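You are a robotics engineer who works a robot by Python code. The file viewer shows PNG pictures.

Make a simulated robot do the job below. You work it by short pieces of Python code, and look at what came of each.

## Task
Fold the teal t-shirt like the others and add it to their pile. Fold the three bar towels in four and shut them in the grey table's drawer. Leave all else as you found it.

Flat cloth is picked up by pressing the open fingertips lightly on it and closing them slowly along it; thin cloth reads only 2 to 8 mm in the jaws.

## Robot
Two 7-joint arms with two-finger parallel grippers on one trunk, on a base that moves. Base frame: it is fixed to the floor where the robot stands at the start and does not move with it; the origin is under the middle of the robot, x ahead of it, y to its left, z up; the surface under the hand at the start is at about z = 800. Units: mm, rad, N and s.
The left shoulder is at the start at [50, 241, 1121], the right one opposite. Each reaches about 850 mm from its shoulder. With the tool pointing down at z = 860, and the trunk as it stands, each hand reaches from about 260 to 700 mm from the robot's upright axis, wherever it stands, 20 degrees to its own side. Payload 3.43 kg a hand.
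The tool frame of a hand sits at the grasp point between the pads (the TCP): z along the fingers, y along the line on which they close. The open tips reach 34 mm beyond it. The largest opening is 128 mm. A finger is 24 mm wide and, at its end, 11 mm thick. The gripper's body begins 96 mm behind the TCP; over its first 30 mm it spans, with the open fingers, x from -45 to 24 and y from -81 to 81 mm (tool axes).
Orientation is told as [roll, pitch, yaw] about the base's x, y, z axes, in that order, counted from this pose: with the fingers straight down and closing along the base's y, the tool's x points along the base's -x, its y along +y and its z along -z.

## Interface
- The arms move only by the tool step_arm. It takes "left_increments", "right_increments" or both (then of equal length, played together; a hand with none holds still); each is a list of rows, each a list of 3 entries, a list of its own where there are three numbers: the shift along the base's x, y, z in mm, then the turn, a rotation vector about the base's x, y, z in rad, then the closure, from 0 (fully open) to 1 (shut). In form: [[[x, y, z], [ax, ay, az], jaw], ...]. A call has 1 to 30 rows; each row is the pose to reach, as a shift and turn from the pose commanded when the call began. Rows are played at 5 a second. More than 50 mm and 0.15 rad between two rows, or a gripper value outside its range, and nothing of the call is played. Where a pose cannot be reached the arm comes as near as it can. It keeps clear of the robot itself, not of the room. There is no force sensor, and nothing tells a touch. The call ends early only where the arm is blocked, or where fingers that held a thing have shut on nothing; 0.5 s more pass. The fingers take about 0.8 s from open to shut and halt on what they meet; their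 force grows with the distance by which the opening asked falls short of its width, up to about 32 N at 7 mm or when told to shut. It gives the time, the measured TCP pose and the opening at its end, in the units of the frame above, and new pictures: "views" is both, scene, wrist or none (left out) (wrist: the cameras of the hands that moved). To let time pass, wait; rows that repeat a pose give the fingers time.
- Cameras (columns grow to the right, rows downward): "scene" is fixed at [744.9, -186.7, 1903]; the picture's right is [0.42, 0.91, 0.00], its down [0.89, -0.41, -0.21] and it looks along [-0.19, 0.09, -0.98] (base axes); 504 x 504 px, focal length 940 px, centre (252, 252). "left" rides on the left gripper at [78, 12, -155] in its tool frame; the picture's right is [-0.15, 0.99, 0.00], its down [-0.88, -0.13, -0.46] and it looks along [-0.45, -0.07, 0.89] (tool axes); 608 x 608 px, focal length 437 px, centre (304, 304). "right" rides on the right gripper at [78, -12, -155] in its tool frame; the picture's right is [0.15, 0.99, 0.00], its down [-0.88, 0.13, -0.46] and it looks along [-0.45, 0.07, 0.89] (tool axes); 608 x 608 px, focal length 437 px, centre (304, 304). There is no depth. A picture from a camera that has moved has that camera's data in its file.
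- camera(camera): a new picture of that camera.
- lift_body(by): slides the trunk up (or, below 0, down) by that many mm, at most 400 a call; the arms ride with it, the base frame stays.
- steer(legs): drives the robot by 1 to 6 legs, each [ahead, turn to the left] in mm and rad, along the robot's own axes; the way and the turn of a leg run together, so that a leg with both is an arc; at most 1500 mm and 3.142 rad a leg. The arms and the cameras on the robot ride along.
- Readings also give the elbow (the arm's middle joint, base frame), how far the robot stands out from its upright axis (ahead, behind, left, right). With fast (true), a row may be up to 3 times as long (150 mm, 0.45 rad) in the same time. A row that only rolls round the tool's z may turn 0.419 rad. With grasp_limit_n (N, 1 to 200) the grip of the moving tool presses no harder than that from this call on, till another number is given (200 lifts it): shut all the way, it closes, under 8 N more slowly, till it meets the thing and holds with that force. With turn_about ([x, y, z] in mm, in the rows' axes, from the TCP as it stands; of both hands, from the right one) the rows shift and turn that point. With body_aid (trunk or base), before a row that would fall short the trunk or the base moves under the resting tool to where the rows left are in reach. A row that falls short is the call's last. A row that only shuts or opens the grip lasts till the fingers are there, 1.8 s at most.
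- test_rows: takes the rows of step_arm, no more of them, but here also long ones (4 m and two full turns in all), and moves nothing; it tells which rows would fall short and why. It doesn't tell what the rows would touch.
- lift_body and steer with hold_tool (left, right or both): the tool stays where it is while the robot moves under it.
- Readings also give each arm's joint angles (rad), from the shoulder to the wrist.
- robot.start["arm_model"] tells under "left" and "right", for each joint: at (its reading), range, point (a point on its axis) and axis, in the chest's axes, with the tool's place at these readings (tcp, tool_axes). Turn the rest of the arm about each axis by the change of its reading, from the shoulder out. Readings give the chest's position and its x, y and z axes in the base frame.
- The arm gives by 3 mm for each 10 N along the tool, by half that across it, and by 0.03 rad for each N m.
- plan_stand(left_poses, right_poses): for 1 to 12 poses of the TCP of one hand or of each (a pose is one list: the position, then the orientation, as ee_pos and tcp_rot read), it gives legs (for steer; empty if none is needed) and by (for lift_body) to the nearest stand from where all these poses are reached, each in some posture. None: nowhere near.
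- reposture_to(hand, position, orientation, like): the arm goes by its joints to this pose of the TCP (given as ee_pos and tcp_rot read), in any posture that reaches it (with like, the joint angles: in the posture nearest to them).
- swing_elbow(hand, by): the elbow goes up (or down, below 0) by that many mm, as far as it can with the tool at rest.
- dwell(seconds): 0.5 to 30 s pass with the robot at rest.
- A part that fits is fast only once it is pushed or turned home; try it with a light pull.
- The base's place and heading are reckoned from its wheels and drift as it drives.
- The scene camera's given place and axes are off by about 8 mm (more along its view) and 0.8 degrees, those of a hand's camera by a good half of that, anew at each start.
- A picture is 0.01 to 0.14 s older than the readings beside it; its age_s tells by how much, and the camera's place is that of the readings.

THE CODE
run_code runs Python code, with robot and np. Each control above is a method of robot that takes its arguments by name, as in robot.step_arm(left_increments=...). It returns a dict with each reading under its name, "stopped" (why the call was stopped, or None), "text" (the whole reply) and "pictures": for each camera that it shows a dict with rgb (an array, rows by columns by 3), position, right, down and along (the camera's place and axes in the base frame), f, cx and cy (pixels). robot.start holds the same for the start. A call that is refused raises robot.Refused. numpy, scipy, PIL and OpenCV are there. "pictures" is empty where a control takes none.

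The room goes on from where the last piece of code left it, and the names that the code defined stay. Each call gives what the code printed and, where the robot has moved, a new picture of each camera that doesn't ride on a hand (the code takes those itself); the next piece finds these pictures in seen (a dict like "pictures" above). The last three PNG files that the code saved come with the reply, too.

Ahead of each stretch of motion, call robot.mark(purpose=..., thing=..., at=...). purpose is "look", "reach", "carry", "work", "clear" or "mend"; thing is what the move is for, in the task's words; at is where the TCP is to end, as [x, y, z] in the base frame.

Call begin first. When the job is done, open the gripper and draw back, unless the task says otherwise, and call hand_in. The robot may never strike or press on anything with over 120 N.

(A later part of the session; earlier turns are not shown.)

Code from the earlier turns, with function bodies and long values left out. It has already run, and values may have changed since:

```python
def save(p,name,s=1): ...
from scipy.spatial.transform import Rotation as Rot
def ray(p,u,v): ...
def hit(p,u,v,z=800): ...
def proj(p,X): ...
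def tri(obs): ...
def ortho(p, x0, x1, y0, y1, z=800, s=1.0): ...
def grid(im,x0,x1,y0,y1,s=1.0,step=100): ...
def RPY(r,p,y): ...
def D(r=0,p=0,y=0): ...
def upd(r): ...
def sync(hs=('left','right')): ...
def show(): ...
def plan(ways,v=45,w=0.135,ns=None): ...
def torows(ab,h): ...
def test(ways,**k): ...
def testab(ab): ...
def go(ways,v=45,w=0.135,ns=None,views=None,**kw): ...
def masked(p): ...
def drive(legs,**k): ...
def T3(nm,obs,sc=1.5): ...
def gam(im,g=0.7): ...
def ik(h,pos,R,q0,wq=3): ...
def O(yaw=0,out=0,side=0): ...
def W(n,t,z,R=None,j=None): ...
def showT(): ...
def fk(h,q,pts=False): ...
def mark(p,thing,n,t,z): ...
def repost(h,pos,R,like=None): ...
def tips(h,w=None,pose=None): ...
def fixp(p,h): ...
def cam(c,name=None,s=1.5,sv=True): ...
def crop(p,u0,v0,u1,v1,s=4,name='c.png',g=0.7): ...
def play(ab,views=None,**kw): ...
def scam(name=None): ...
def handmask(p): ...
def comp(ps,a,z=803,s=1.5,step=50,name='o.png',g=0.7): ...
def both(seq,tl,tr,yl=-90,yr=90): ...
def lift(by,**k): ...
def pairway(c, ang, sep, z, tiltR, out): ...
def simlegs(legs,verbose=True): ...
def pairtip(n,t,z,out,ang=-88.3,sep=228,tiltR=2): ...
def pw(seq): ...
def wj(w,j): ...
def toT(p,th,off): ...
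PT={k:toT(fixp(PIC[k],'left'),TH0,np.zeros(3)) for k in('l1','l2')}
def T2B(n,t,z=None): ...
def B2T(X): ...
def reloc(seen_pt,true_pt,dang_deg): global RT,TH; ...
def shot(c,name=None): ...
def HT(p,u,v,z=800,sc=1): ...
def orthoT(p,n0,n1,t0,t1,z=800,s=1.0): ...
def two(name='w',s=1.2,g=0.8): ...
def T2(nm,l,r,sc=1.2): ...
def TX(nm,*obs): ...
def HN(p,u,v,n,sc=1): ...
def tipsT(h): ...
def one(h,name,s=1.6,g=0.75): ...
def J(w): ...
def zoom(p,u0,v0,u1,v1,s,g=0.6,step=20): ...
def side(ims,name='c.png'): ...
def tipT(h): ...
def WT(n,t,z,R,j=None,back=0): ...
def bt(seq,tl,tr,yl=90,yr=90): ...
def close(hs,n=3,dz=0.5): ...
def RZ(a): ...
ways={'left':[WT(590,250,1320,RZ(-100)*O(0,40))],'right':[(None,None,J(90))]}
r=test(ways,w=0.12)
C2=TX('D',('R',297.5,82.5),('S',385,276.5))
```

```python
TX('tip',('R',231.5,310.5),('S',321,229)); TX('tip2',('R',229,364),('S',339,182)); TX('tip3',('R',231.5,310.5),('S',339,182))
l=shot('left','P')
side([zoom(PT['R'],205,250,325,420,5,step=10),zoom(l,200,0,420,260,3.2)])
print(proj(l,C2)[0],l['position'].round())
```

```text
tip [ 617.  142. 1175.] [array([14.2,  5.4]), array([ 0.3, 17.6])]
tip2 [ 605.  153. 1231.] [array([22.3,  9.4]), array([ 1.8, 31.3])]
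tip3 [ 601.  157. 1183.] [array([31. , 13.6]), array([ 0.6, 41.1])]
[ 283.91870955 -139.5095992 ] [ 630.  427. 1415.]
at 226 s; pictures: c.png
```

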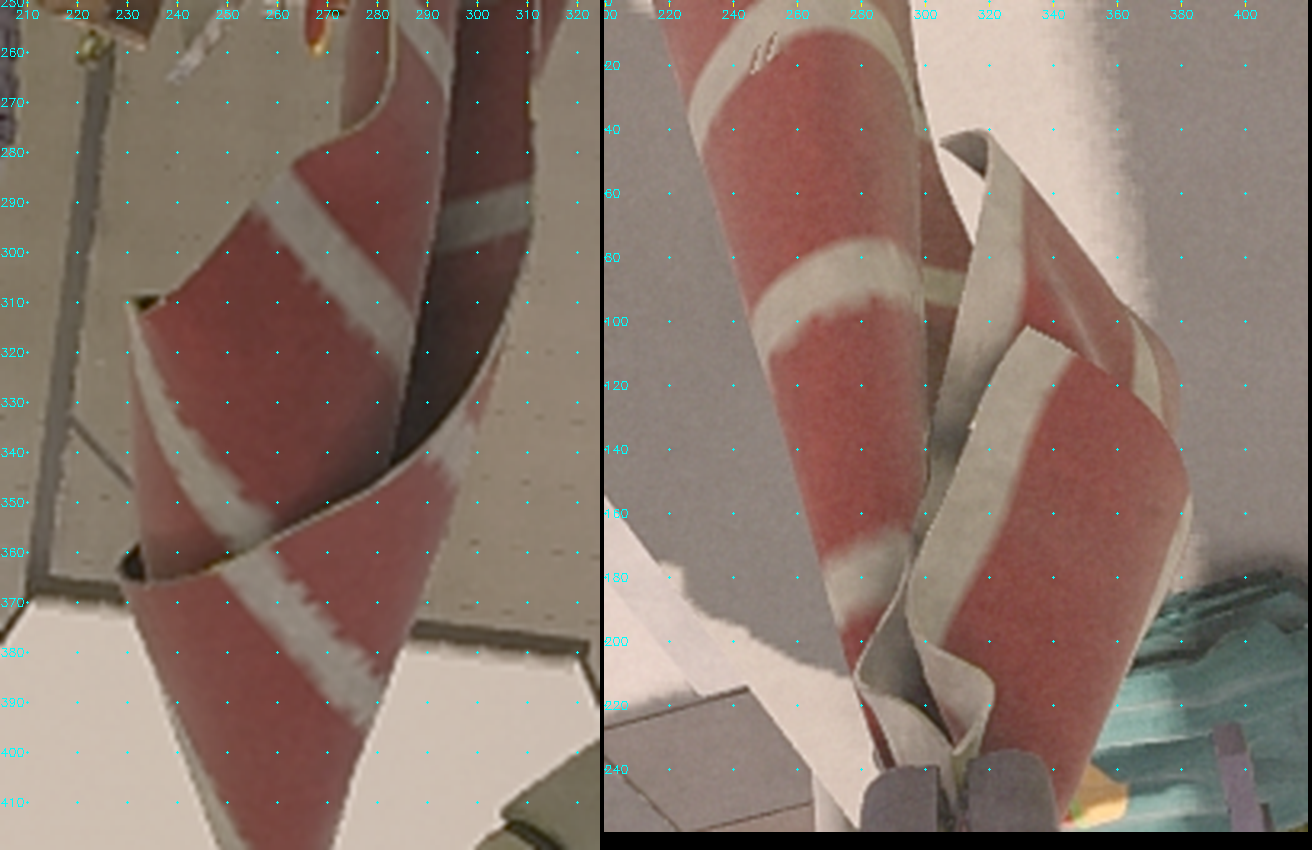

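```python
Rg=O(90,0,70)
ways={'right':[WT(601,246,929,Rg,J(30),60)]}
r=test({'right':ways['right']+[WT(601,246,929,Rg)]})
if 'every row' in r['text']:
    mark('mend','red bar towel',601,214,941)
    go(ways,v=38); showT(); p=shot('right','G'); s=shot('scene','G')
    side([zoom(p,240,150,400,320,5,step=10),zoom(s,280,180,430,330,4)])
    print(proj(p,C2)[0])
```

```text
9 rows: every row is in reach
left [ 593.7  271.5 1345.8] err [-0.1 -0.  -0.2] roterr 0.2 w 2.5 q [ 1.92  0.39 -1.03  0.89  2.1  -1.93 -0.86] elb [ 412.  514. 1330.]
right [600.9 158.1 961.1] err [ 0.   0.4 -0. ] roterr 0.4 w 30.4 q [ 1.08  0.69 -1.4   1.44  2.47 -0.79 -1.48] elb [ 377. -254. 1105.]
t 227.9 base [ 91. 165.] 1.0 chest z 1220.0 stopped None
[311.14611637 212.00420735]
at 228 s; pictures: scene, c.png
```

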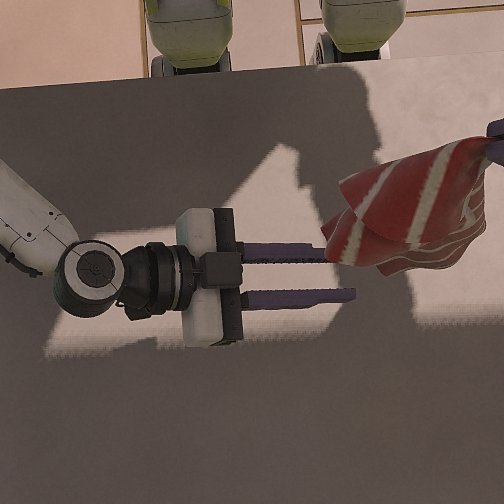

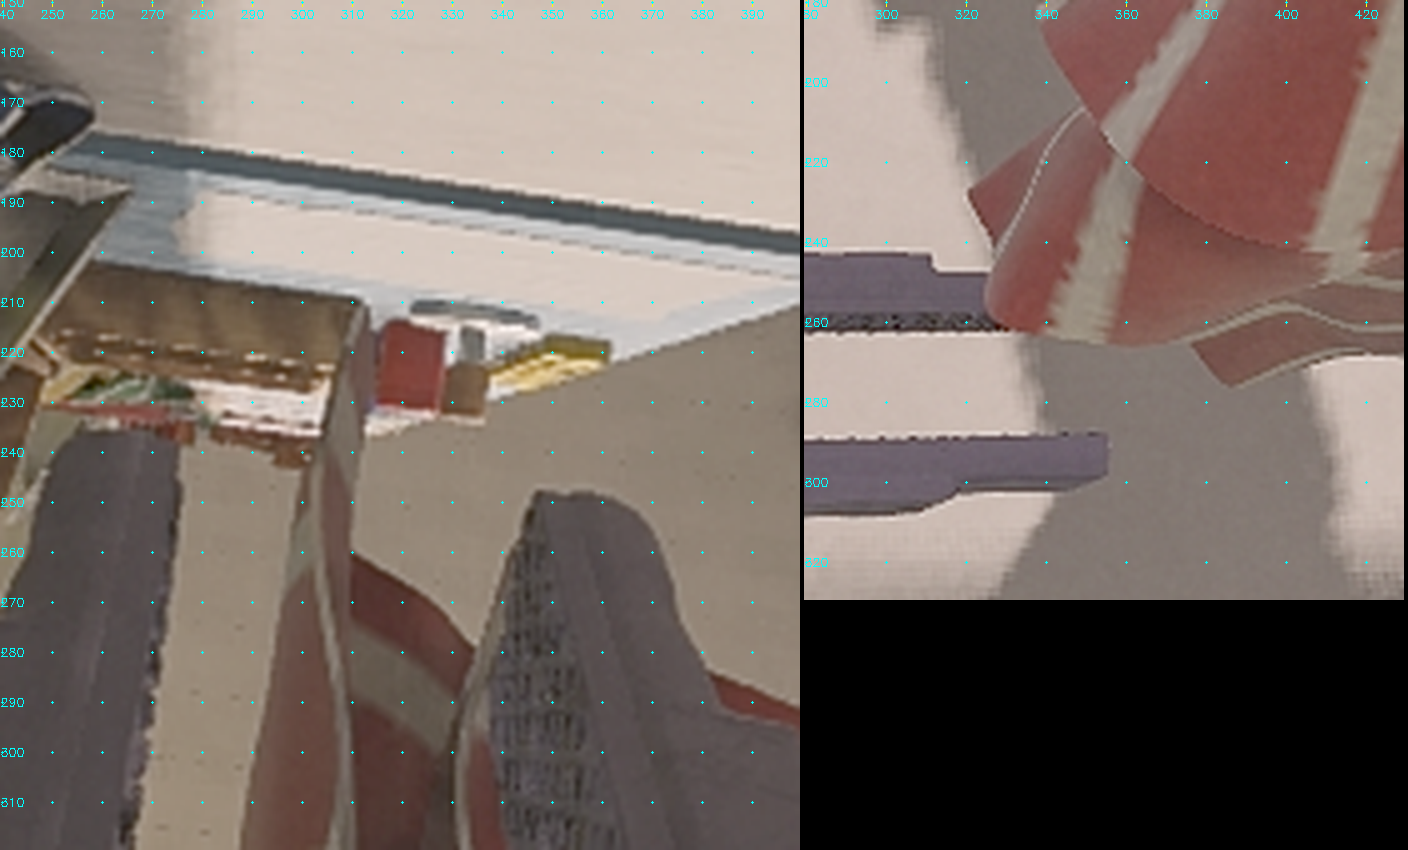

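```python
mark('mend','red bar towel',601,213,941)
go({'right':[WT(601,245,929,Rg,J(24),0),(None,None,1)]},v=15,ns=[0,1]); showT(); p=shot('right','H'); s=shot('scene','H')
side([zoom(p,240,150,400,320,5,step=10),zoom(s,280,180,430,330,4)])
```

```text
left [ 593.8  271.7 1345.7] err [ 0.1  0.2 -0.3] roterr 0.2 w 2.5 q [ 1.92  0.4  -1.03  0.9   2.1  -1.93 -0.86] elb [ 412.  514. 1330.]
right [600.9 212.9 940.6] err [-0.1 -0.1 -0. ] roterr 0.2 w 1.9 q [ 1.06  0.55 -1.43  1.37  2.45 -0.71 -1.48] elb [ 394. -216. 1090.]
t 230.1 base [ 91. 165.] 1.0 chest z 1221.0 stopped None
at 230 s; pictures: scene, c.png
```

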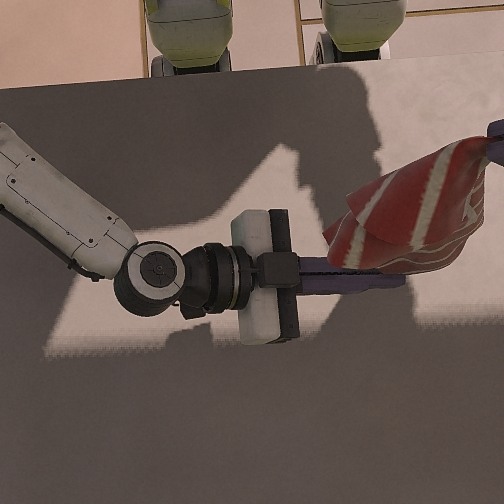

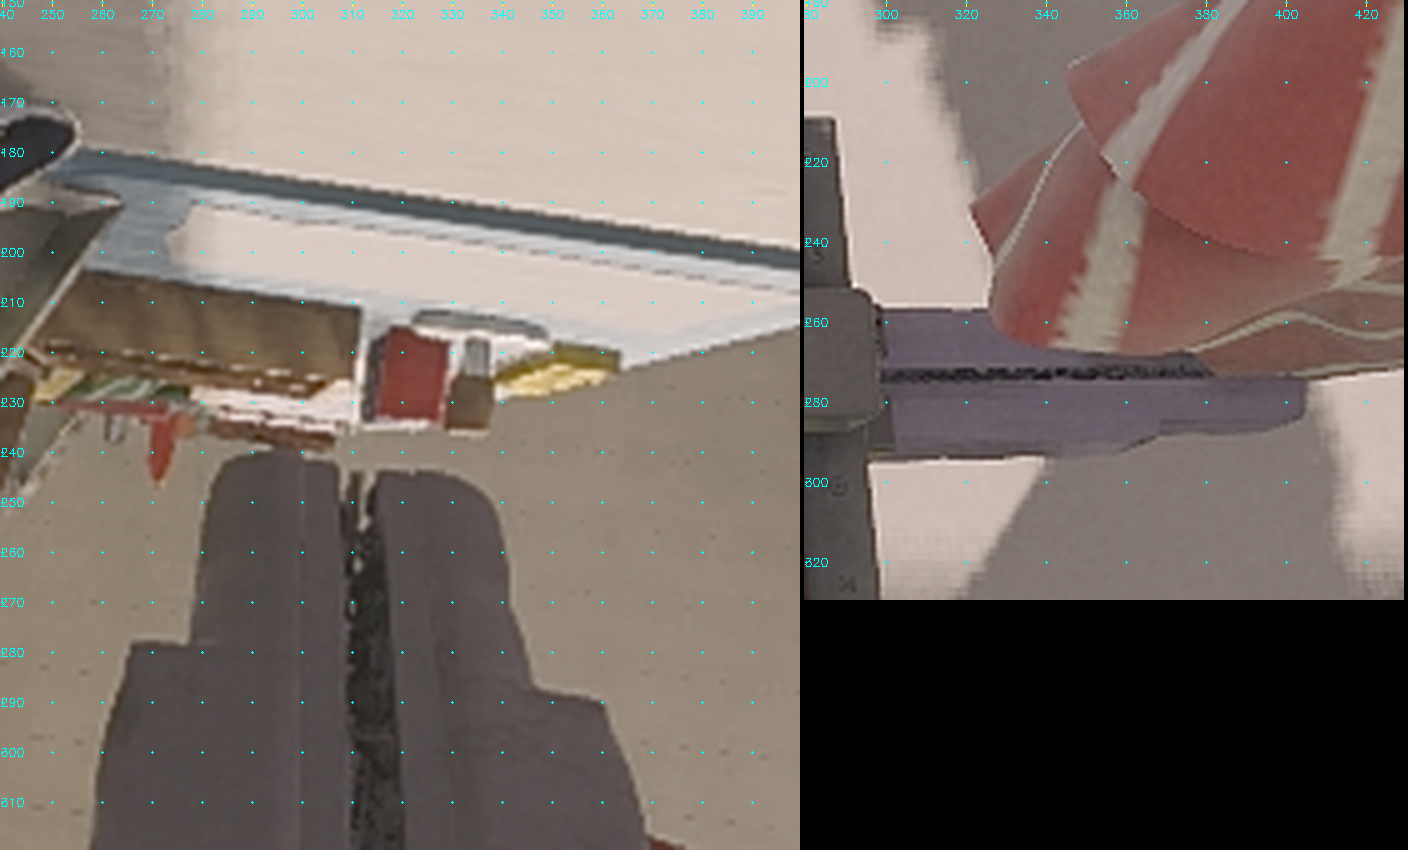

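```python
def OS(yaw,side,out=0): return O(yaw,out,side)
ways={'left':[WT(590,340,1170,OS(-95,-40)),WT(590,300,1030,OS(-90,-45)),(None,None,J(60)),WT(585,360,1060,OS(-90,-55),J(70)),WT(580,450,1130,OS(-90,-66),J(90))],
      'right':[WT(595,150,1090,OS(90,62)),WT(590,120,1240,OS(70,58)),(None,OS(55,58),None),WT(590,115,1280,OS(0,56)),WT(590,110,1310,OS(-90,55))]}
ways['right'][2]=WT(590,120,1245,OS(62,58))
v=[32,32,25,25,30]; ns=[0,0,3,0,0]
r=test(ways,v=v,ns=ns,w=0.145)
```

```text
33 rows: every row is in reach
at 231 s; pictures: scene
```

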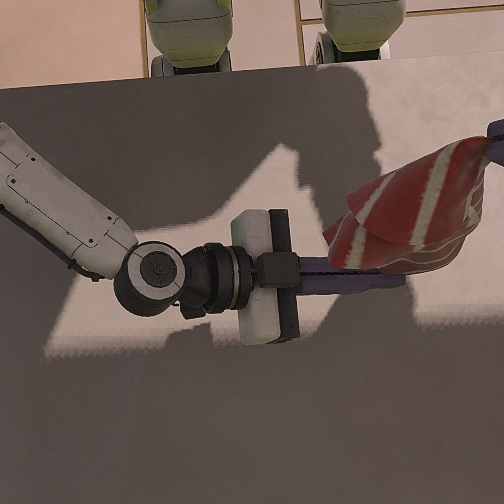

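```python
mark('mend','red bar towel',590,82,1330)
go(ways,v=v,ns=ns,w=0.145); upd(robot.dwell(seconds=2)); showT()
p=shot('left','P'); s=shot('scene','P'); side([zoom(p,180,0,420,420,2.4),zoom(s,160,100,400,340,3.5)])
```

```text
left [ 580.   481.4 1143.5] err [ 0.   0.3 -0.3] roterr 0.4 w 91.1 q [ 1.16  1.08 -0.85  1.2   2.43 -1.68 -1.34] elb [ 288.  676. 1170.]
right [ 590.2   82.4 1329.5] err [ 0.3  0.2 -0. ] roterr 0.3 w 1.9 q [ 2.    0.74 -1.45  1.34  2.51 -1.36  2.36] elb [ 372. -266. 1326.]
t 241.2 base [ 91. 165.] 1.0 chest z 1221.1 stopped None
at 241 s; pictures: scene, c.png
```

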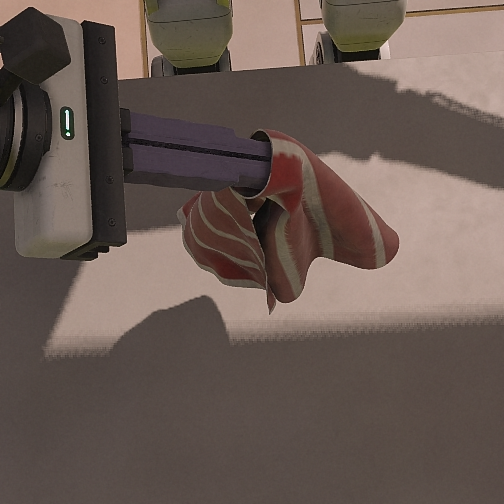

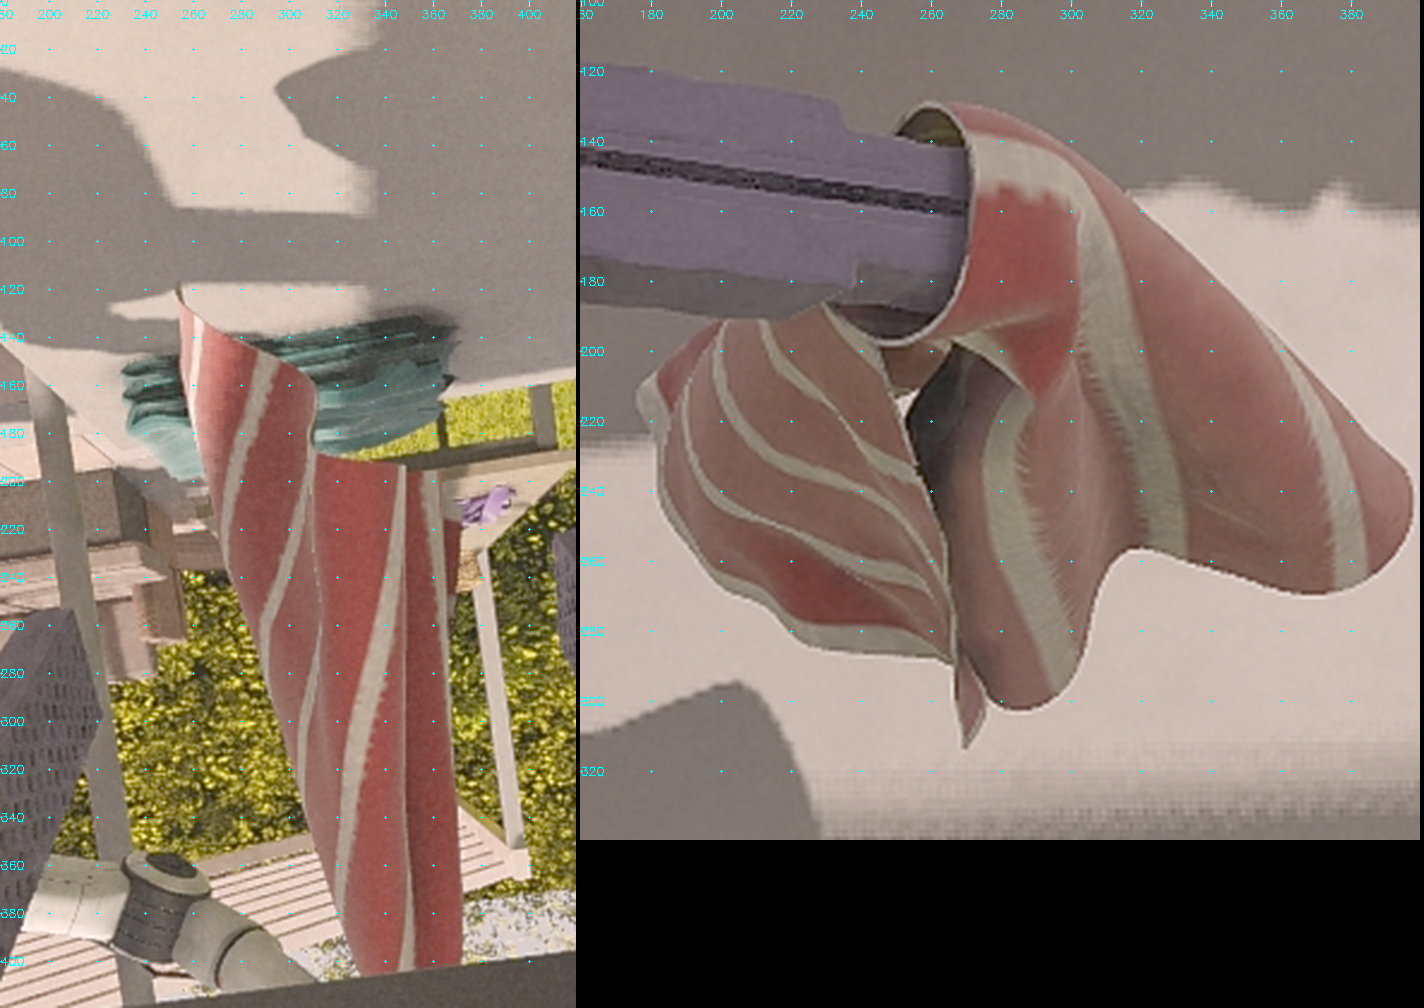

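```python
for z,sd in [(1290,5),(1280,10),(1270,15),(1250,10)]:
    print(z,sd,end=' '); r=test({'right':[WT(590,110,z,OS(-90,sd))]})
```

```text
1290 5 7 rows: every row is in reach
1280 10 6 rows: every row is in reach
1270 15 6 rows: every row is in reach
1250 10 6 rows: every row is in reach
at 242 s; pictures: scene
```

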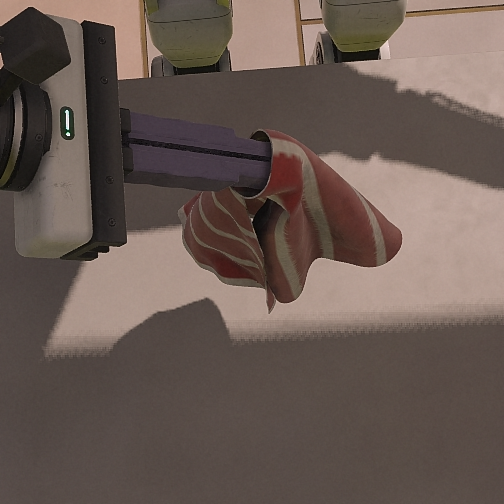

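```python
mark('mend','red bar towel',590,107,1324)
go({'right':[WT(590,110,1290,OS(-90,5))]},w=0.11); upd(robot.dwell(seconds=2.5)); showT()
p=shot('left','P'); s=shot('scene','P'); r_=shot('right','P'); side([zoom(p,180,0,440,420,2.2),zoom(r_,150,0,450,330,2.5)])
```

```text
left [ 580.   481.4 1143.5] err [ 0.   0.3 -0.3] roterr 0.4 w 91.1 q [ 1.16  1.08 -0.85  1.2   2.43 -1.68 -1.34] elb [ 288.  676. 1170.]
right [ 589.8  106.8 1323.6] err [-0.2 -0.2 -0.3] roterr 0.3 w 1.9 q [ 2.28  0.12 -1.71  0.81  2.2  -1.94  2.38] elb [ 388.  -91. 1421.]
t 246.4 base [ 91. 165.] 1.0 chest z 1221.7 stopped None
at 247 s; pictures: scene, c.png
```

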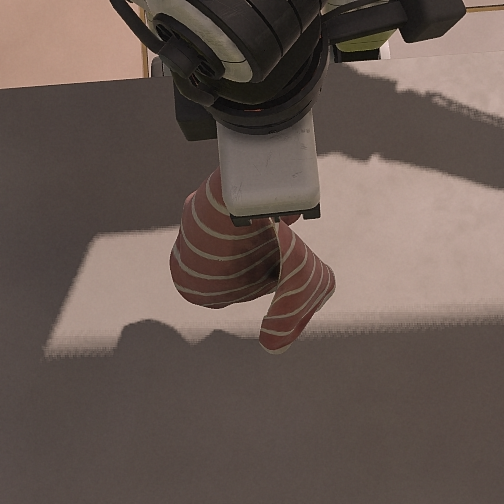

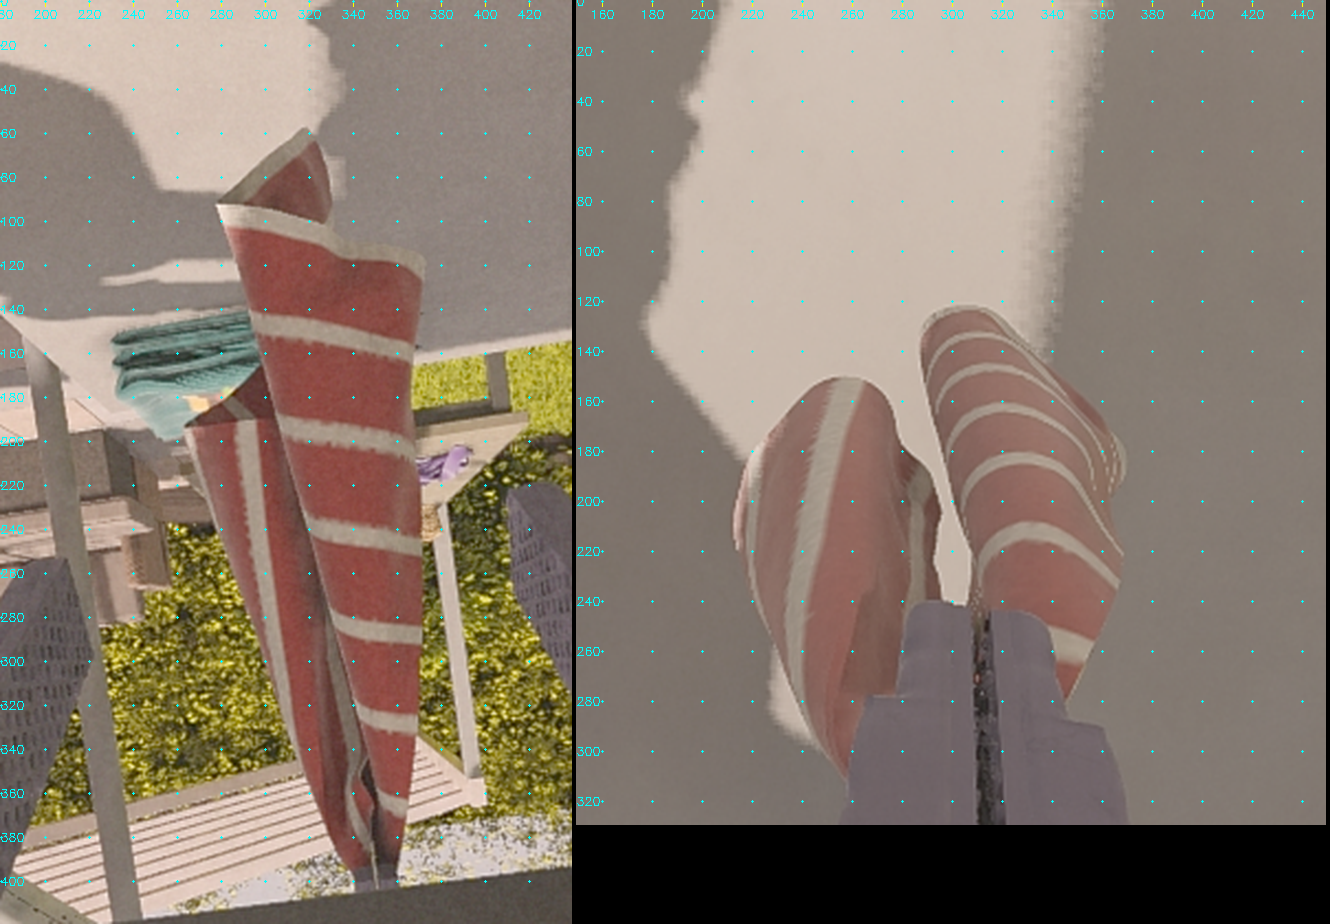

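```python
print(TX('C',('L',263.5,193.5),('R',215,221)))
ways={'right':[WT(560,110,1300,OS(0,15)),WT(550,110,1310,OS(90,30))]}
r=test(ways,w=0.15)
if 'every row' in r['text']:
    mark('mend','red bar towel',550,93,1340)
    go(ways,w=0.145); upd(robot.dwell(seconds=2.5)); showT()
    p=shot('left','P'); s=shot('scene','P'); r_=shot('right','P'); side([zoom(p,180,0,440,420,2.2),zoom(s,160,100,400,340,3.5)])
```

```text
C [ 508.   60. 1016.] [array([-1. ,  0.2]), array([1.4, 0.3])]
[ 508.24843998   60.46453317 1016.15174528]
22 rows: every row is in reach
left [ 580.   481.4 1143.5] err [ 0.   0.3 -0.3] roterr 0.4 w 91.1 q [ 1.16  1.08 -0.85  1.2   2.43 -1.68 -1.34] elb [ 288.  676. 1169.]
right [ 550.7   93.  1339.1] err [ 0.6 -0.2 -0.3] roterr 0.2 w 1.9 q [ 1.98  0.48 -1.1   1.25  2.09 -1.83 -0.46] elb [ 408. -198. 1343.]
t 256.2 base [ 91. 165.] 1.0 chest z 1220.9 stopped None
at 257 s; pictures: scene, c.png
```

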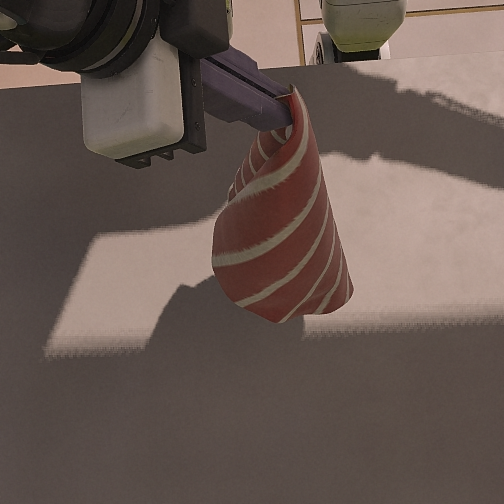

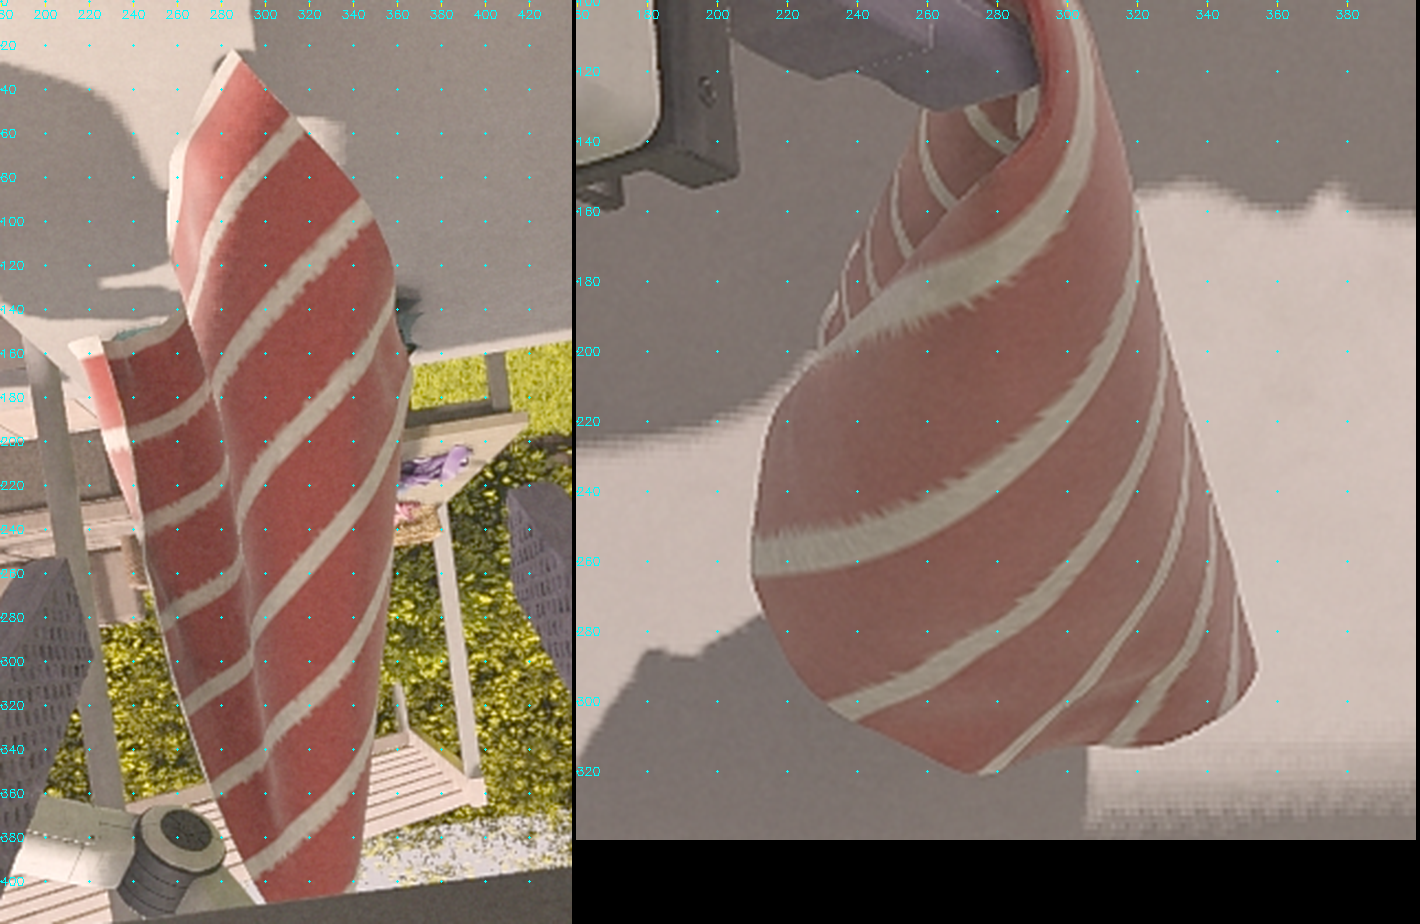

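```python
side([zoom(PT['L'],195,130,295,270,5.5,step=10),zoom(PT['R'],130,0,430,300,2.6)])
print(PT['L']['position'].round(),PT['R']['position'].round())
```

```text
[ 588.  655. 1135.] [ 563.  -52. 1434.]
at 257 s; pictures: c.png
```

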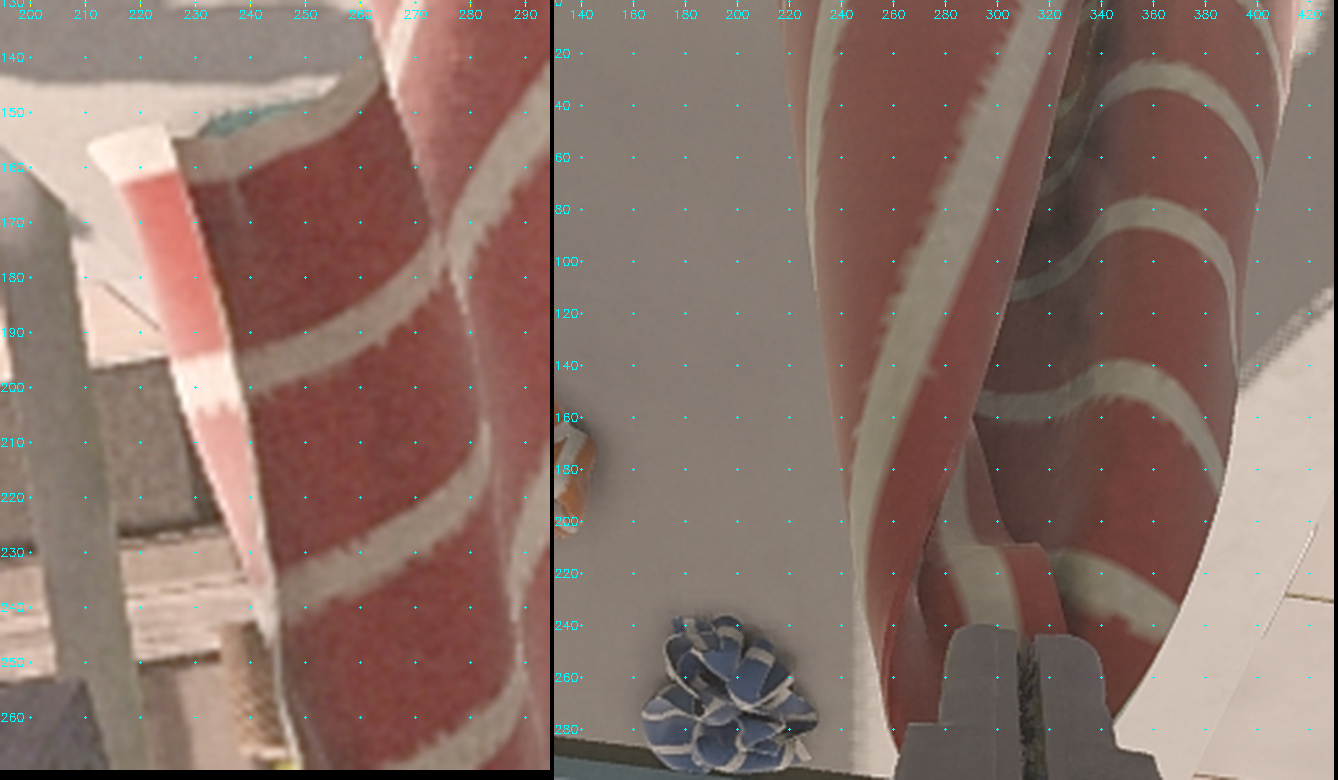

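```python
def HTt(p,u,v,t):
    d=ray(p,u,v); o=p['position']; return (o+d*(t-o[1])/d[1])
g=tipT('right')
for t in (40,80,120,160): X=HTt(PT['L'],226.5,153,t); print(X.round(),np.linalg.norm(X-g).round(),proj(PT['S'],X)[0].round())
PT['V1']=PT['L']
X=HTt(PT['L'],226.5,153,110)
Rg=OS(-90,-68)
ways={'left':[WT(X[0],X[1],X[2]+8,Rg,J(50),100)]}
r=test({'left':ways['left']+[WT(X[0],X[1]-20,X[2]+8,Rg)]})
if 'every row' in r['text']:
    mark('mend','red bar towel',X[0],X[1],X[2])
    go(ways,v=40); showT(); p=shot('left','G'); s=shot('scene','G')
    side([zoom(p,230,130,400,330,4.5,step=10),zoom(s,180,120,400,330,3)])
```

```text
[463.  40. 949.] 377.0 [196. 160.]
[471.  80. 961.] 358.0 [234. 161.]
[480. 120. 973.] 344.0 [273. 162.]
[488. 160. 986.] 334.0 [313. 162.]
10 rows: every row is in reach
left [ 477.1  234.6 1028.5] err [-0.3  0.4 -0.1] roterr 0.1 w 50.2 q [ 0.85  1.06 -1.06  2.04  2.21 -0.79 -1.13] elb [ 268.  670. 1118.]
right [ 550.2   93.1 1339.6] err [0.2 0.  0.2] roterr 0.2 w 1.9 q [ 1.98  0.48 -1.1   1.25  2.09 -1.83 -0.46] elb [ 408. -198. 1343.]
t 260.5 base [ 91. 165.] 1.0 chest z 1221.3 stopped None
at 261 s; pictures: scene, c.png
```

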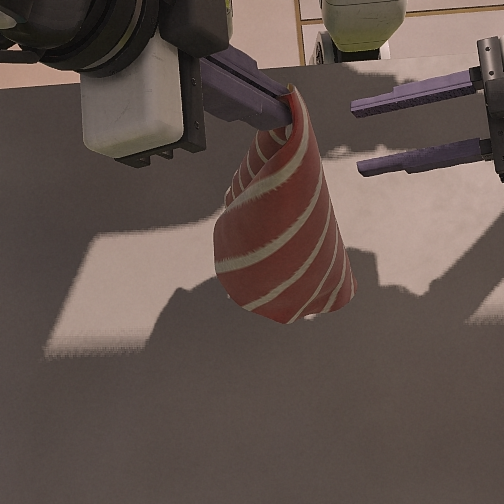

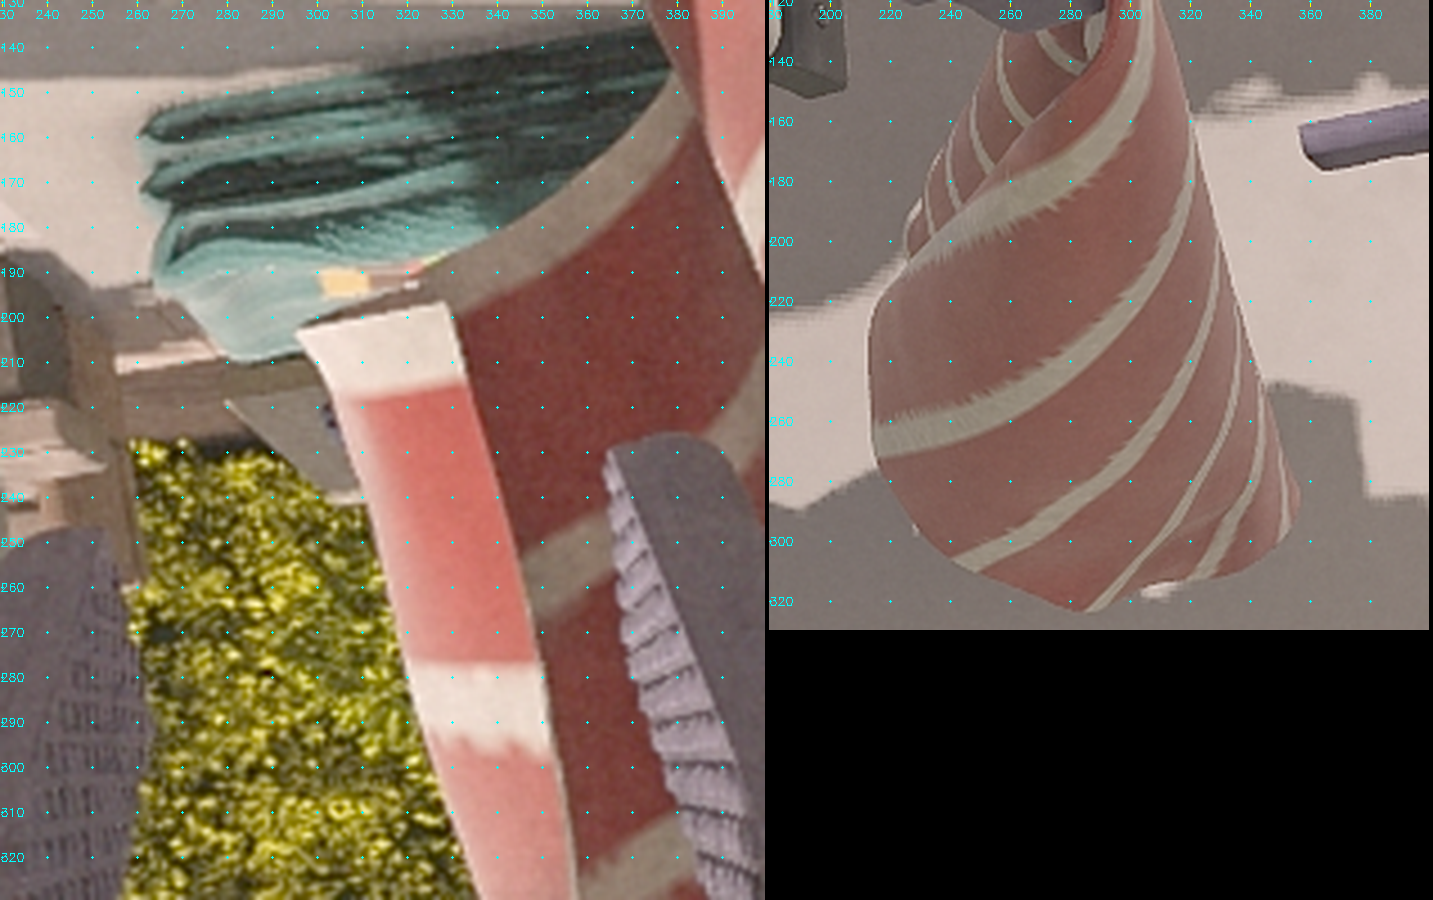

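```python
A_=TX('A',('V1',226.5,153),('L',328.5,197)); TX('fold',('V1',210.5,156),('L',295.5,202)); TX('stripe1',('V1',237,194),('L',348,277))
print(PT['L']['position'].round(),np.linalg.norm(A_-tipT('right')),proj(PT['S'],A_)[0])
```

```text
A [487. 152. 981.] [array([ 0.9, -1.9]), array([-2.1,  3.7])]
fold [468. 147. 980.] [array([ 1.1, -1.8]), array([-2.4,  3.5])]
stripe1 [ 492.  147. 1028.] [array([ 1.3, -1.6]), array([-2.7,  3. ])]
[ 486.  408. 1015.] 337.5688525433474 [304.25106997 164.13365205]
at 261 s; pictures: none, as the robot has not moved
```

```python
mark('mend','red bar towel',479,166,1003)
go({'left':[WT(479,166,1002,Rg,J(46),0)]},v=15); p=shot('left','H'); a=zoom(p,230,160,400,330,4,step=10)
go({'left':[WT(479,134,989,Rg,J(46),0),(None,None,1)]},v=12,ns=[0,1]); showT(); p=shot('left','H2'); s=shot('scene','H')
side([a,zoom(p,230,160,400,330,4,step=10)])
```

```text
left [ 479.2  165.8 1001.7] err [ 0.2  0.2 -0. ] roterr 0.2 w 1.9 q [ 0.89  0.87 -1.2   2.    2.   -0.66 -0.98] elb [ 310.  633. 1091.]
right [ 550.3   93.  1339.5] err [ 0.2 -0.1  0.1] roterr 0.2 w 1.9 q [ 1.98  0.48 -1.1   1.25  2.09 -1.83 -0.46] elb [ 408. -198. 1343.]
t 263.7 base [ 91. 165.] 1.0 chest z 1220.9 stopped None
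at 264 s; pictures: scene, c.png
```

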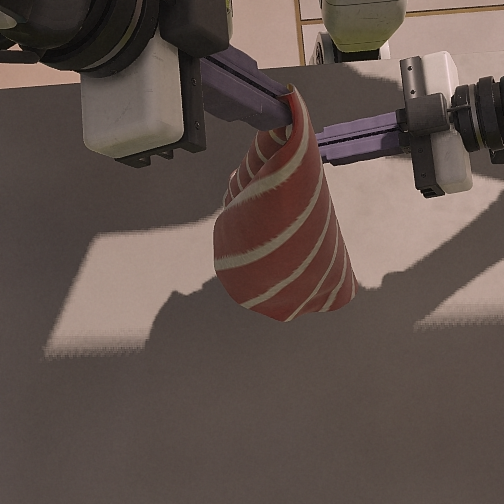

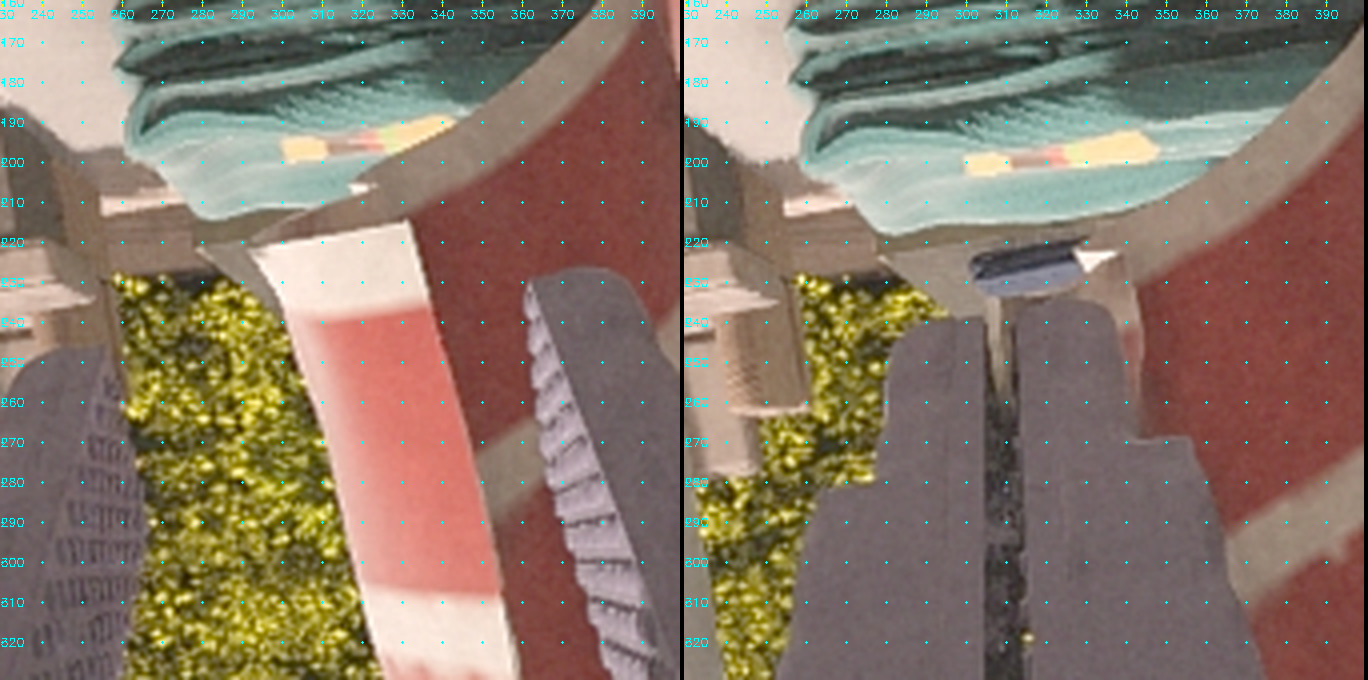

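```python
ways={'left':[WT(520,240,1040,OS(-90,-45)),WT(570,320,1110,OS(-90,-15)),WT(590,342,1140,OS(-90,0))],
      'right':[WT(560,65,1270,OS(90,20)),WT(580,15,1190,OS(90,8)),WT(590,-5,1140,OS(90,0))]}
r=test(ways,v=26,w=0.12)
if 'every row' in r['text']:
    mark('work','red bar towel',590,342,1174)
    go(ways,v=26,w=0.12); showT(); two('I')
```

```text
13 rows: every row is in reach
left [ 590.3  342.7 1174.3] err [0.5 0.6 0.3] roterr 0.2 w 1.9 q [ 1.91  0.54 -1.48  1.41  1.82 -1.88 -0.66] elb [ 399.  553. 1315.]
right [ 590.3   -5.2 1174. ] err [ 0.2 -0.3  0. ] roterr 0.2 w 1.9 q [ 1.98  0.58 -1.58  1.44  1.89 -1.82 -0.65] elb [ 401. -224. 1329.]
t 267.6 base [ 91. 165.] 1.0 chest z 1220.8 stopped None
at 268 s; pictures: scene, w.png
```

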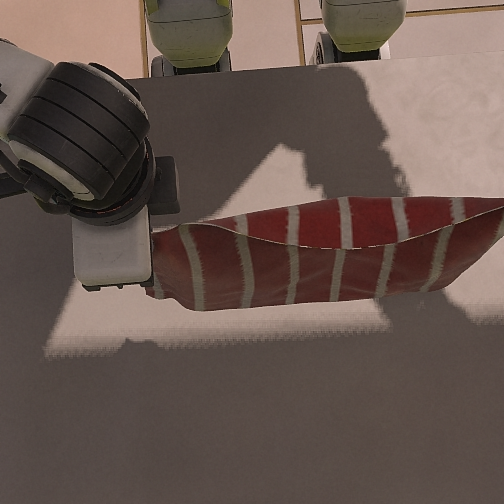

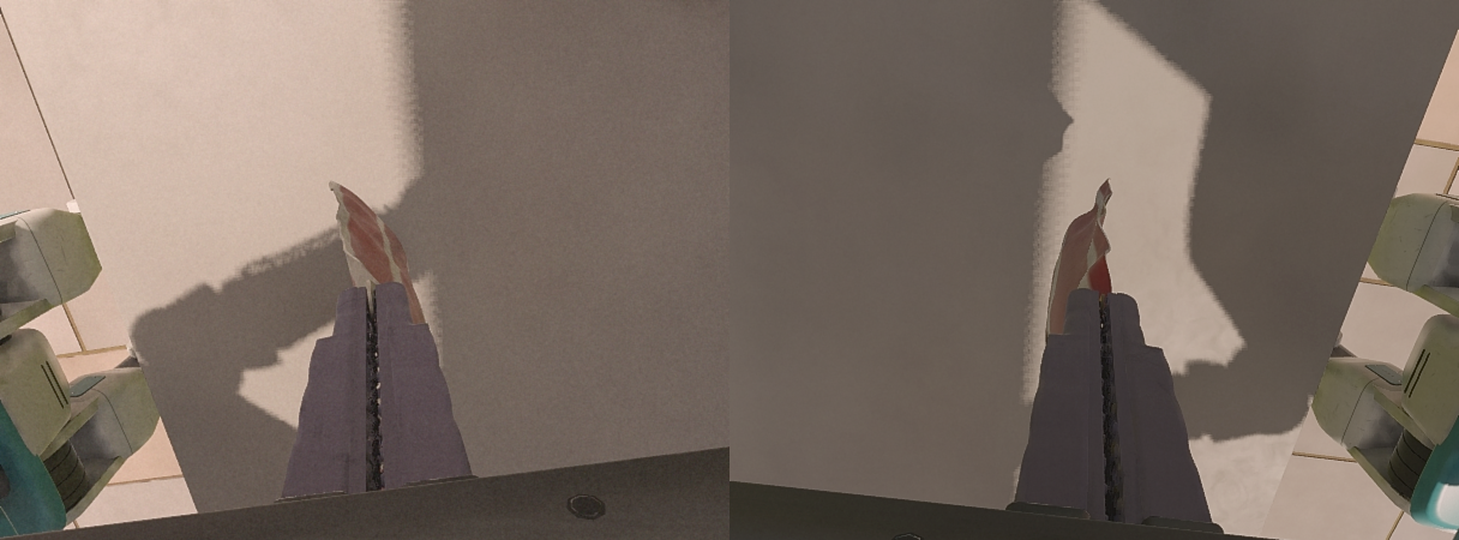

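```python
mark('work','red bar towel',440,352,1104)
go(bt([(440,1075,0,1)],352,-26,-90,90),v=22); showT(); two('I')
```

```text
left [ 439.6  352.3 1108.8] err [-0.3  0.4 -0.2] roterr 0.3 w 1.9 q [ 1.93  0.86 -1.53  2.14  1.94 -1.7  -0.27] elb [ 340.  632. 1298.]
right [ 439.7  -26.2 1109.7] err [-0.3 -0.1  0.7] roterr 0.2 w 1.9 q [ 1.98  0.92 -1.57  2.17  1.96 -1.69 -0.27] elb [ 341. -307. 1301.]
t 270.0 base [ 91. 165.] 1.0 chest z 1220.8 stopped None
at 270 s; pictures: scene, w.png
```

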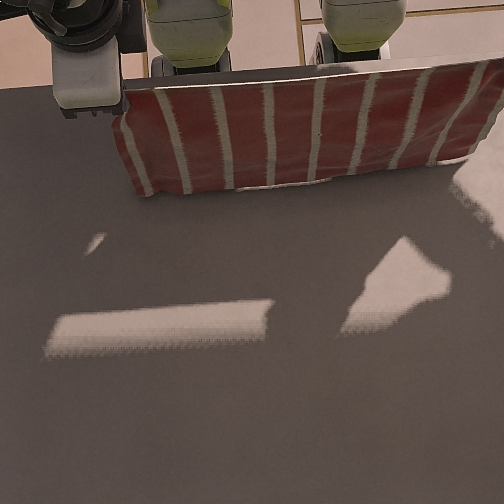

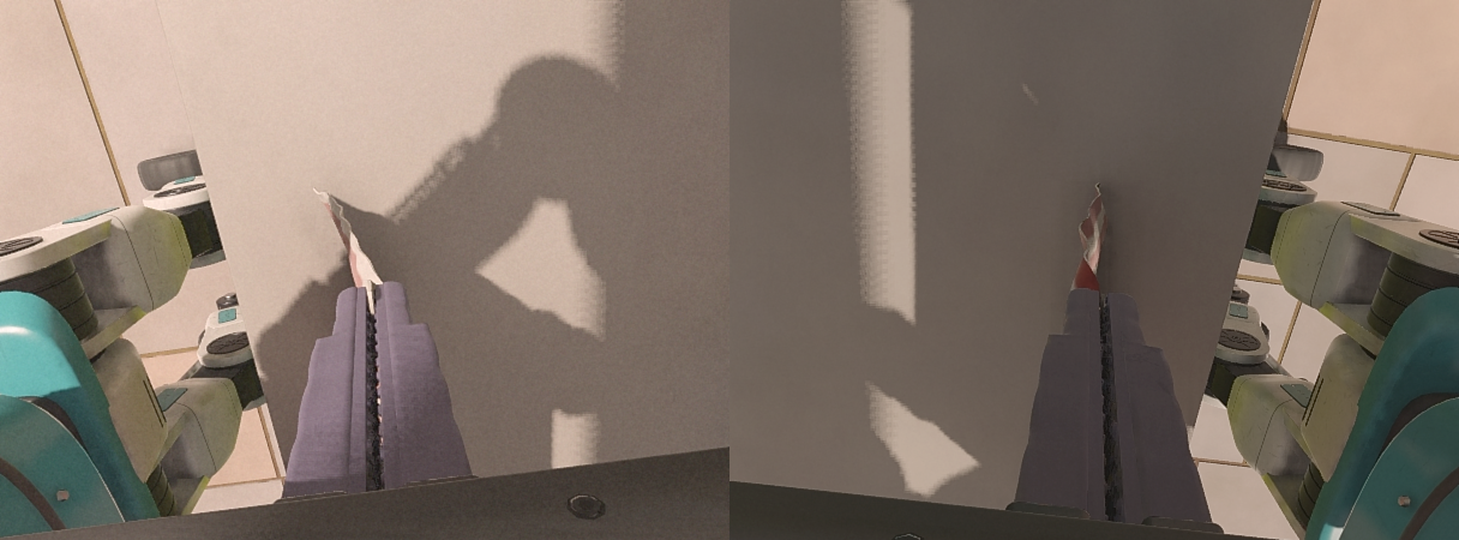

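```python
seq=[(415,1098,0,1),(425,1070,0,1),(680,822,0,1),(718,811,0,1)]
r=test(bt(seq,352,-26,-90,90),v=[14,12,20,13])
if 'every row' in r['text']:
    mark('work','red bar towel',718,352,845)
    go(bt(seq,352,-26,-90,90),v=[14,12,20,13]); showT(); two('J')
    comp([PT['S']],(380,780,-80,420),z=802,s=2);
```

```text
28 rows: every row is in reach
left [717.9 352.3 844.5] err [-0.   0.3 -0.5] roterr 0.1 w 1.9 q [ 1.36  0.18 -1.69  0.58  1.58 -1.32 -1.17] elb [ 443.  447. 1156.]
right [717.3 -25.4 846. ] err [-0.4  0.8  1. ] roterr 0.1 w 1.9 q [ 1.39  0.27 -1.74  0.7   1.62 -1.3  -1.12] elb [ 449. -134. 1163.]
t 278.4 base [ 91. 165.] 1.0 chest z 1221.7 stopped None
at 279 s; pictures: scene, w.png, o.png
```

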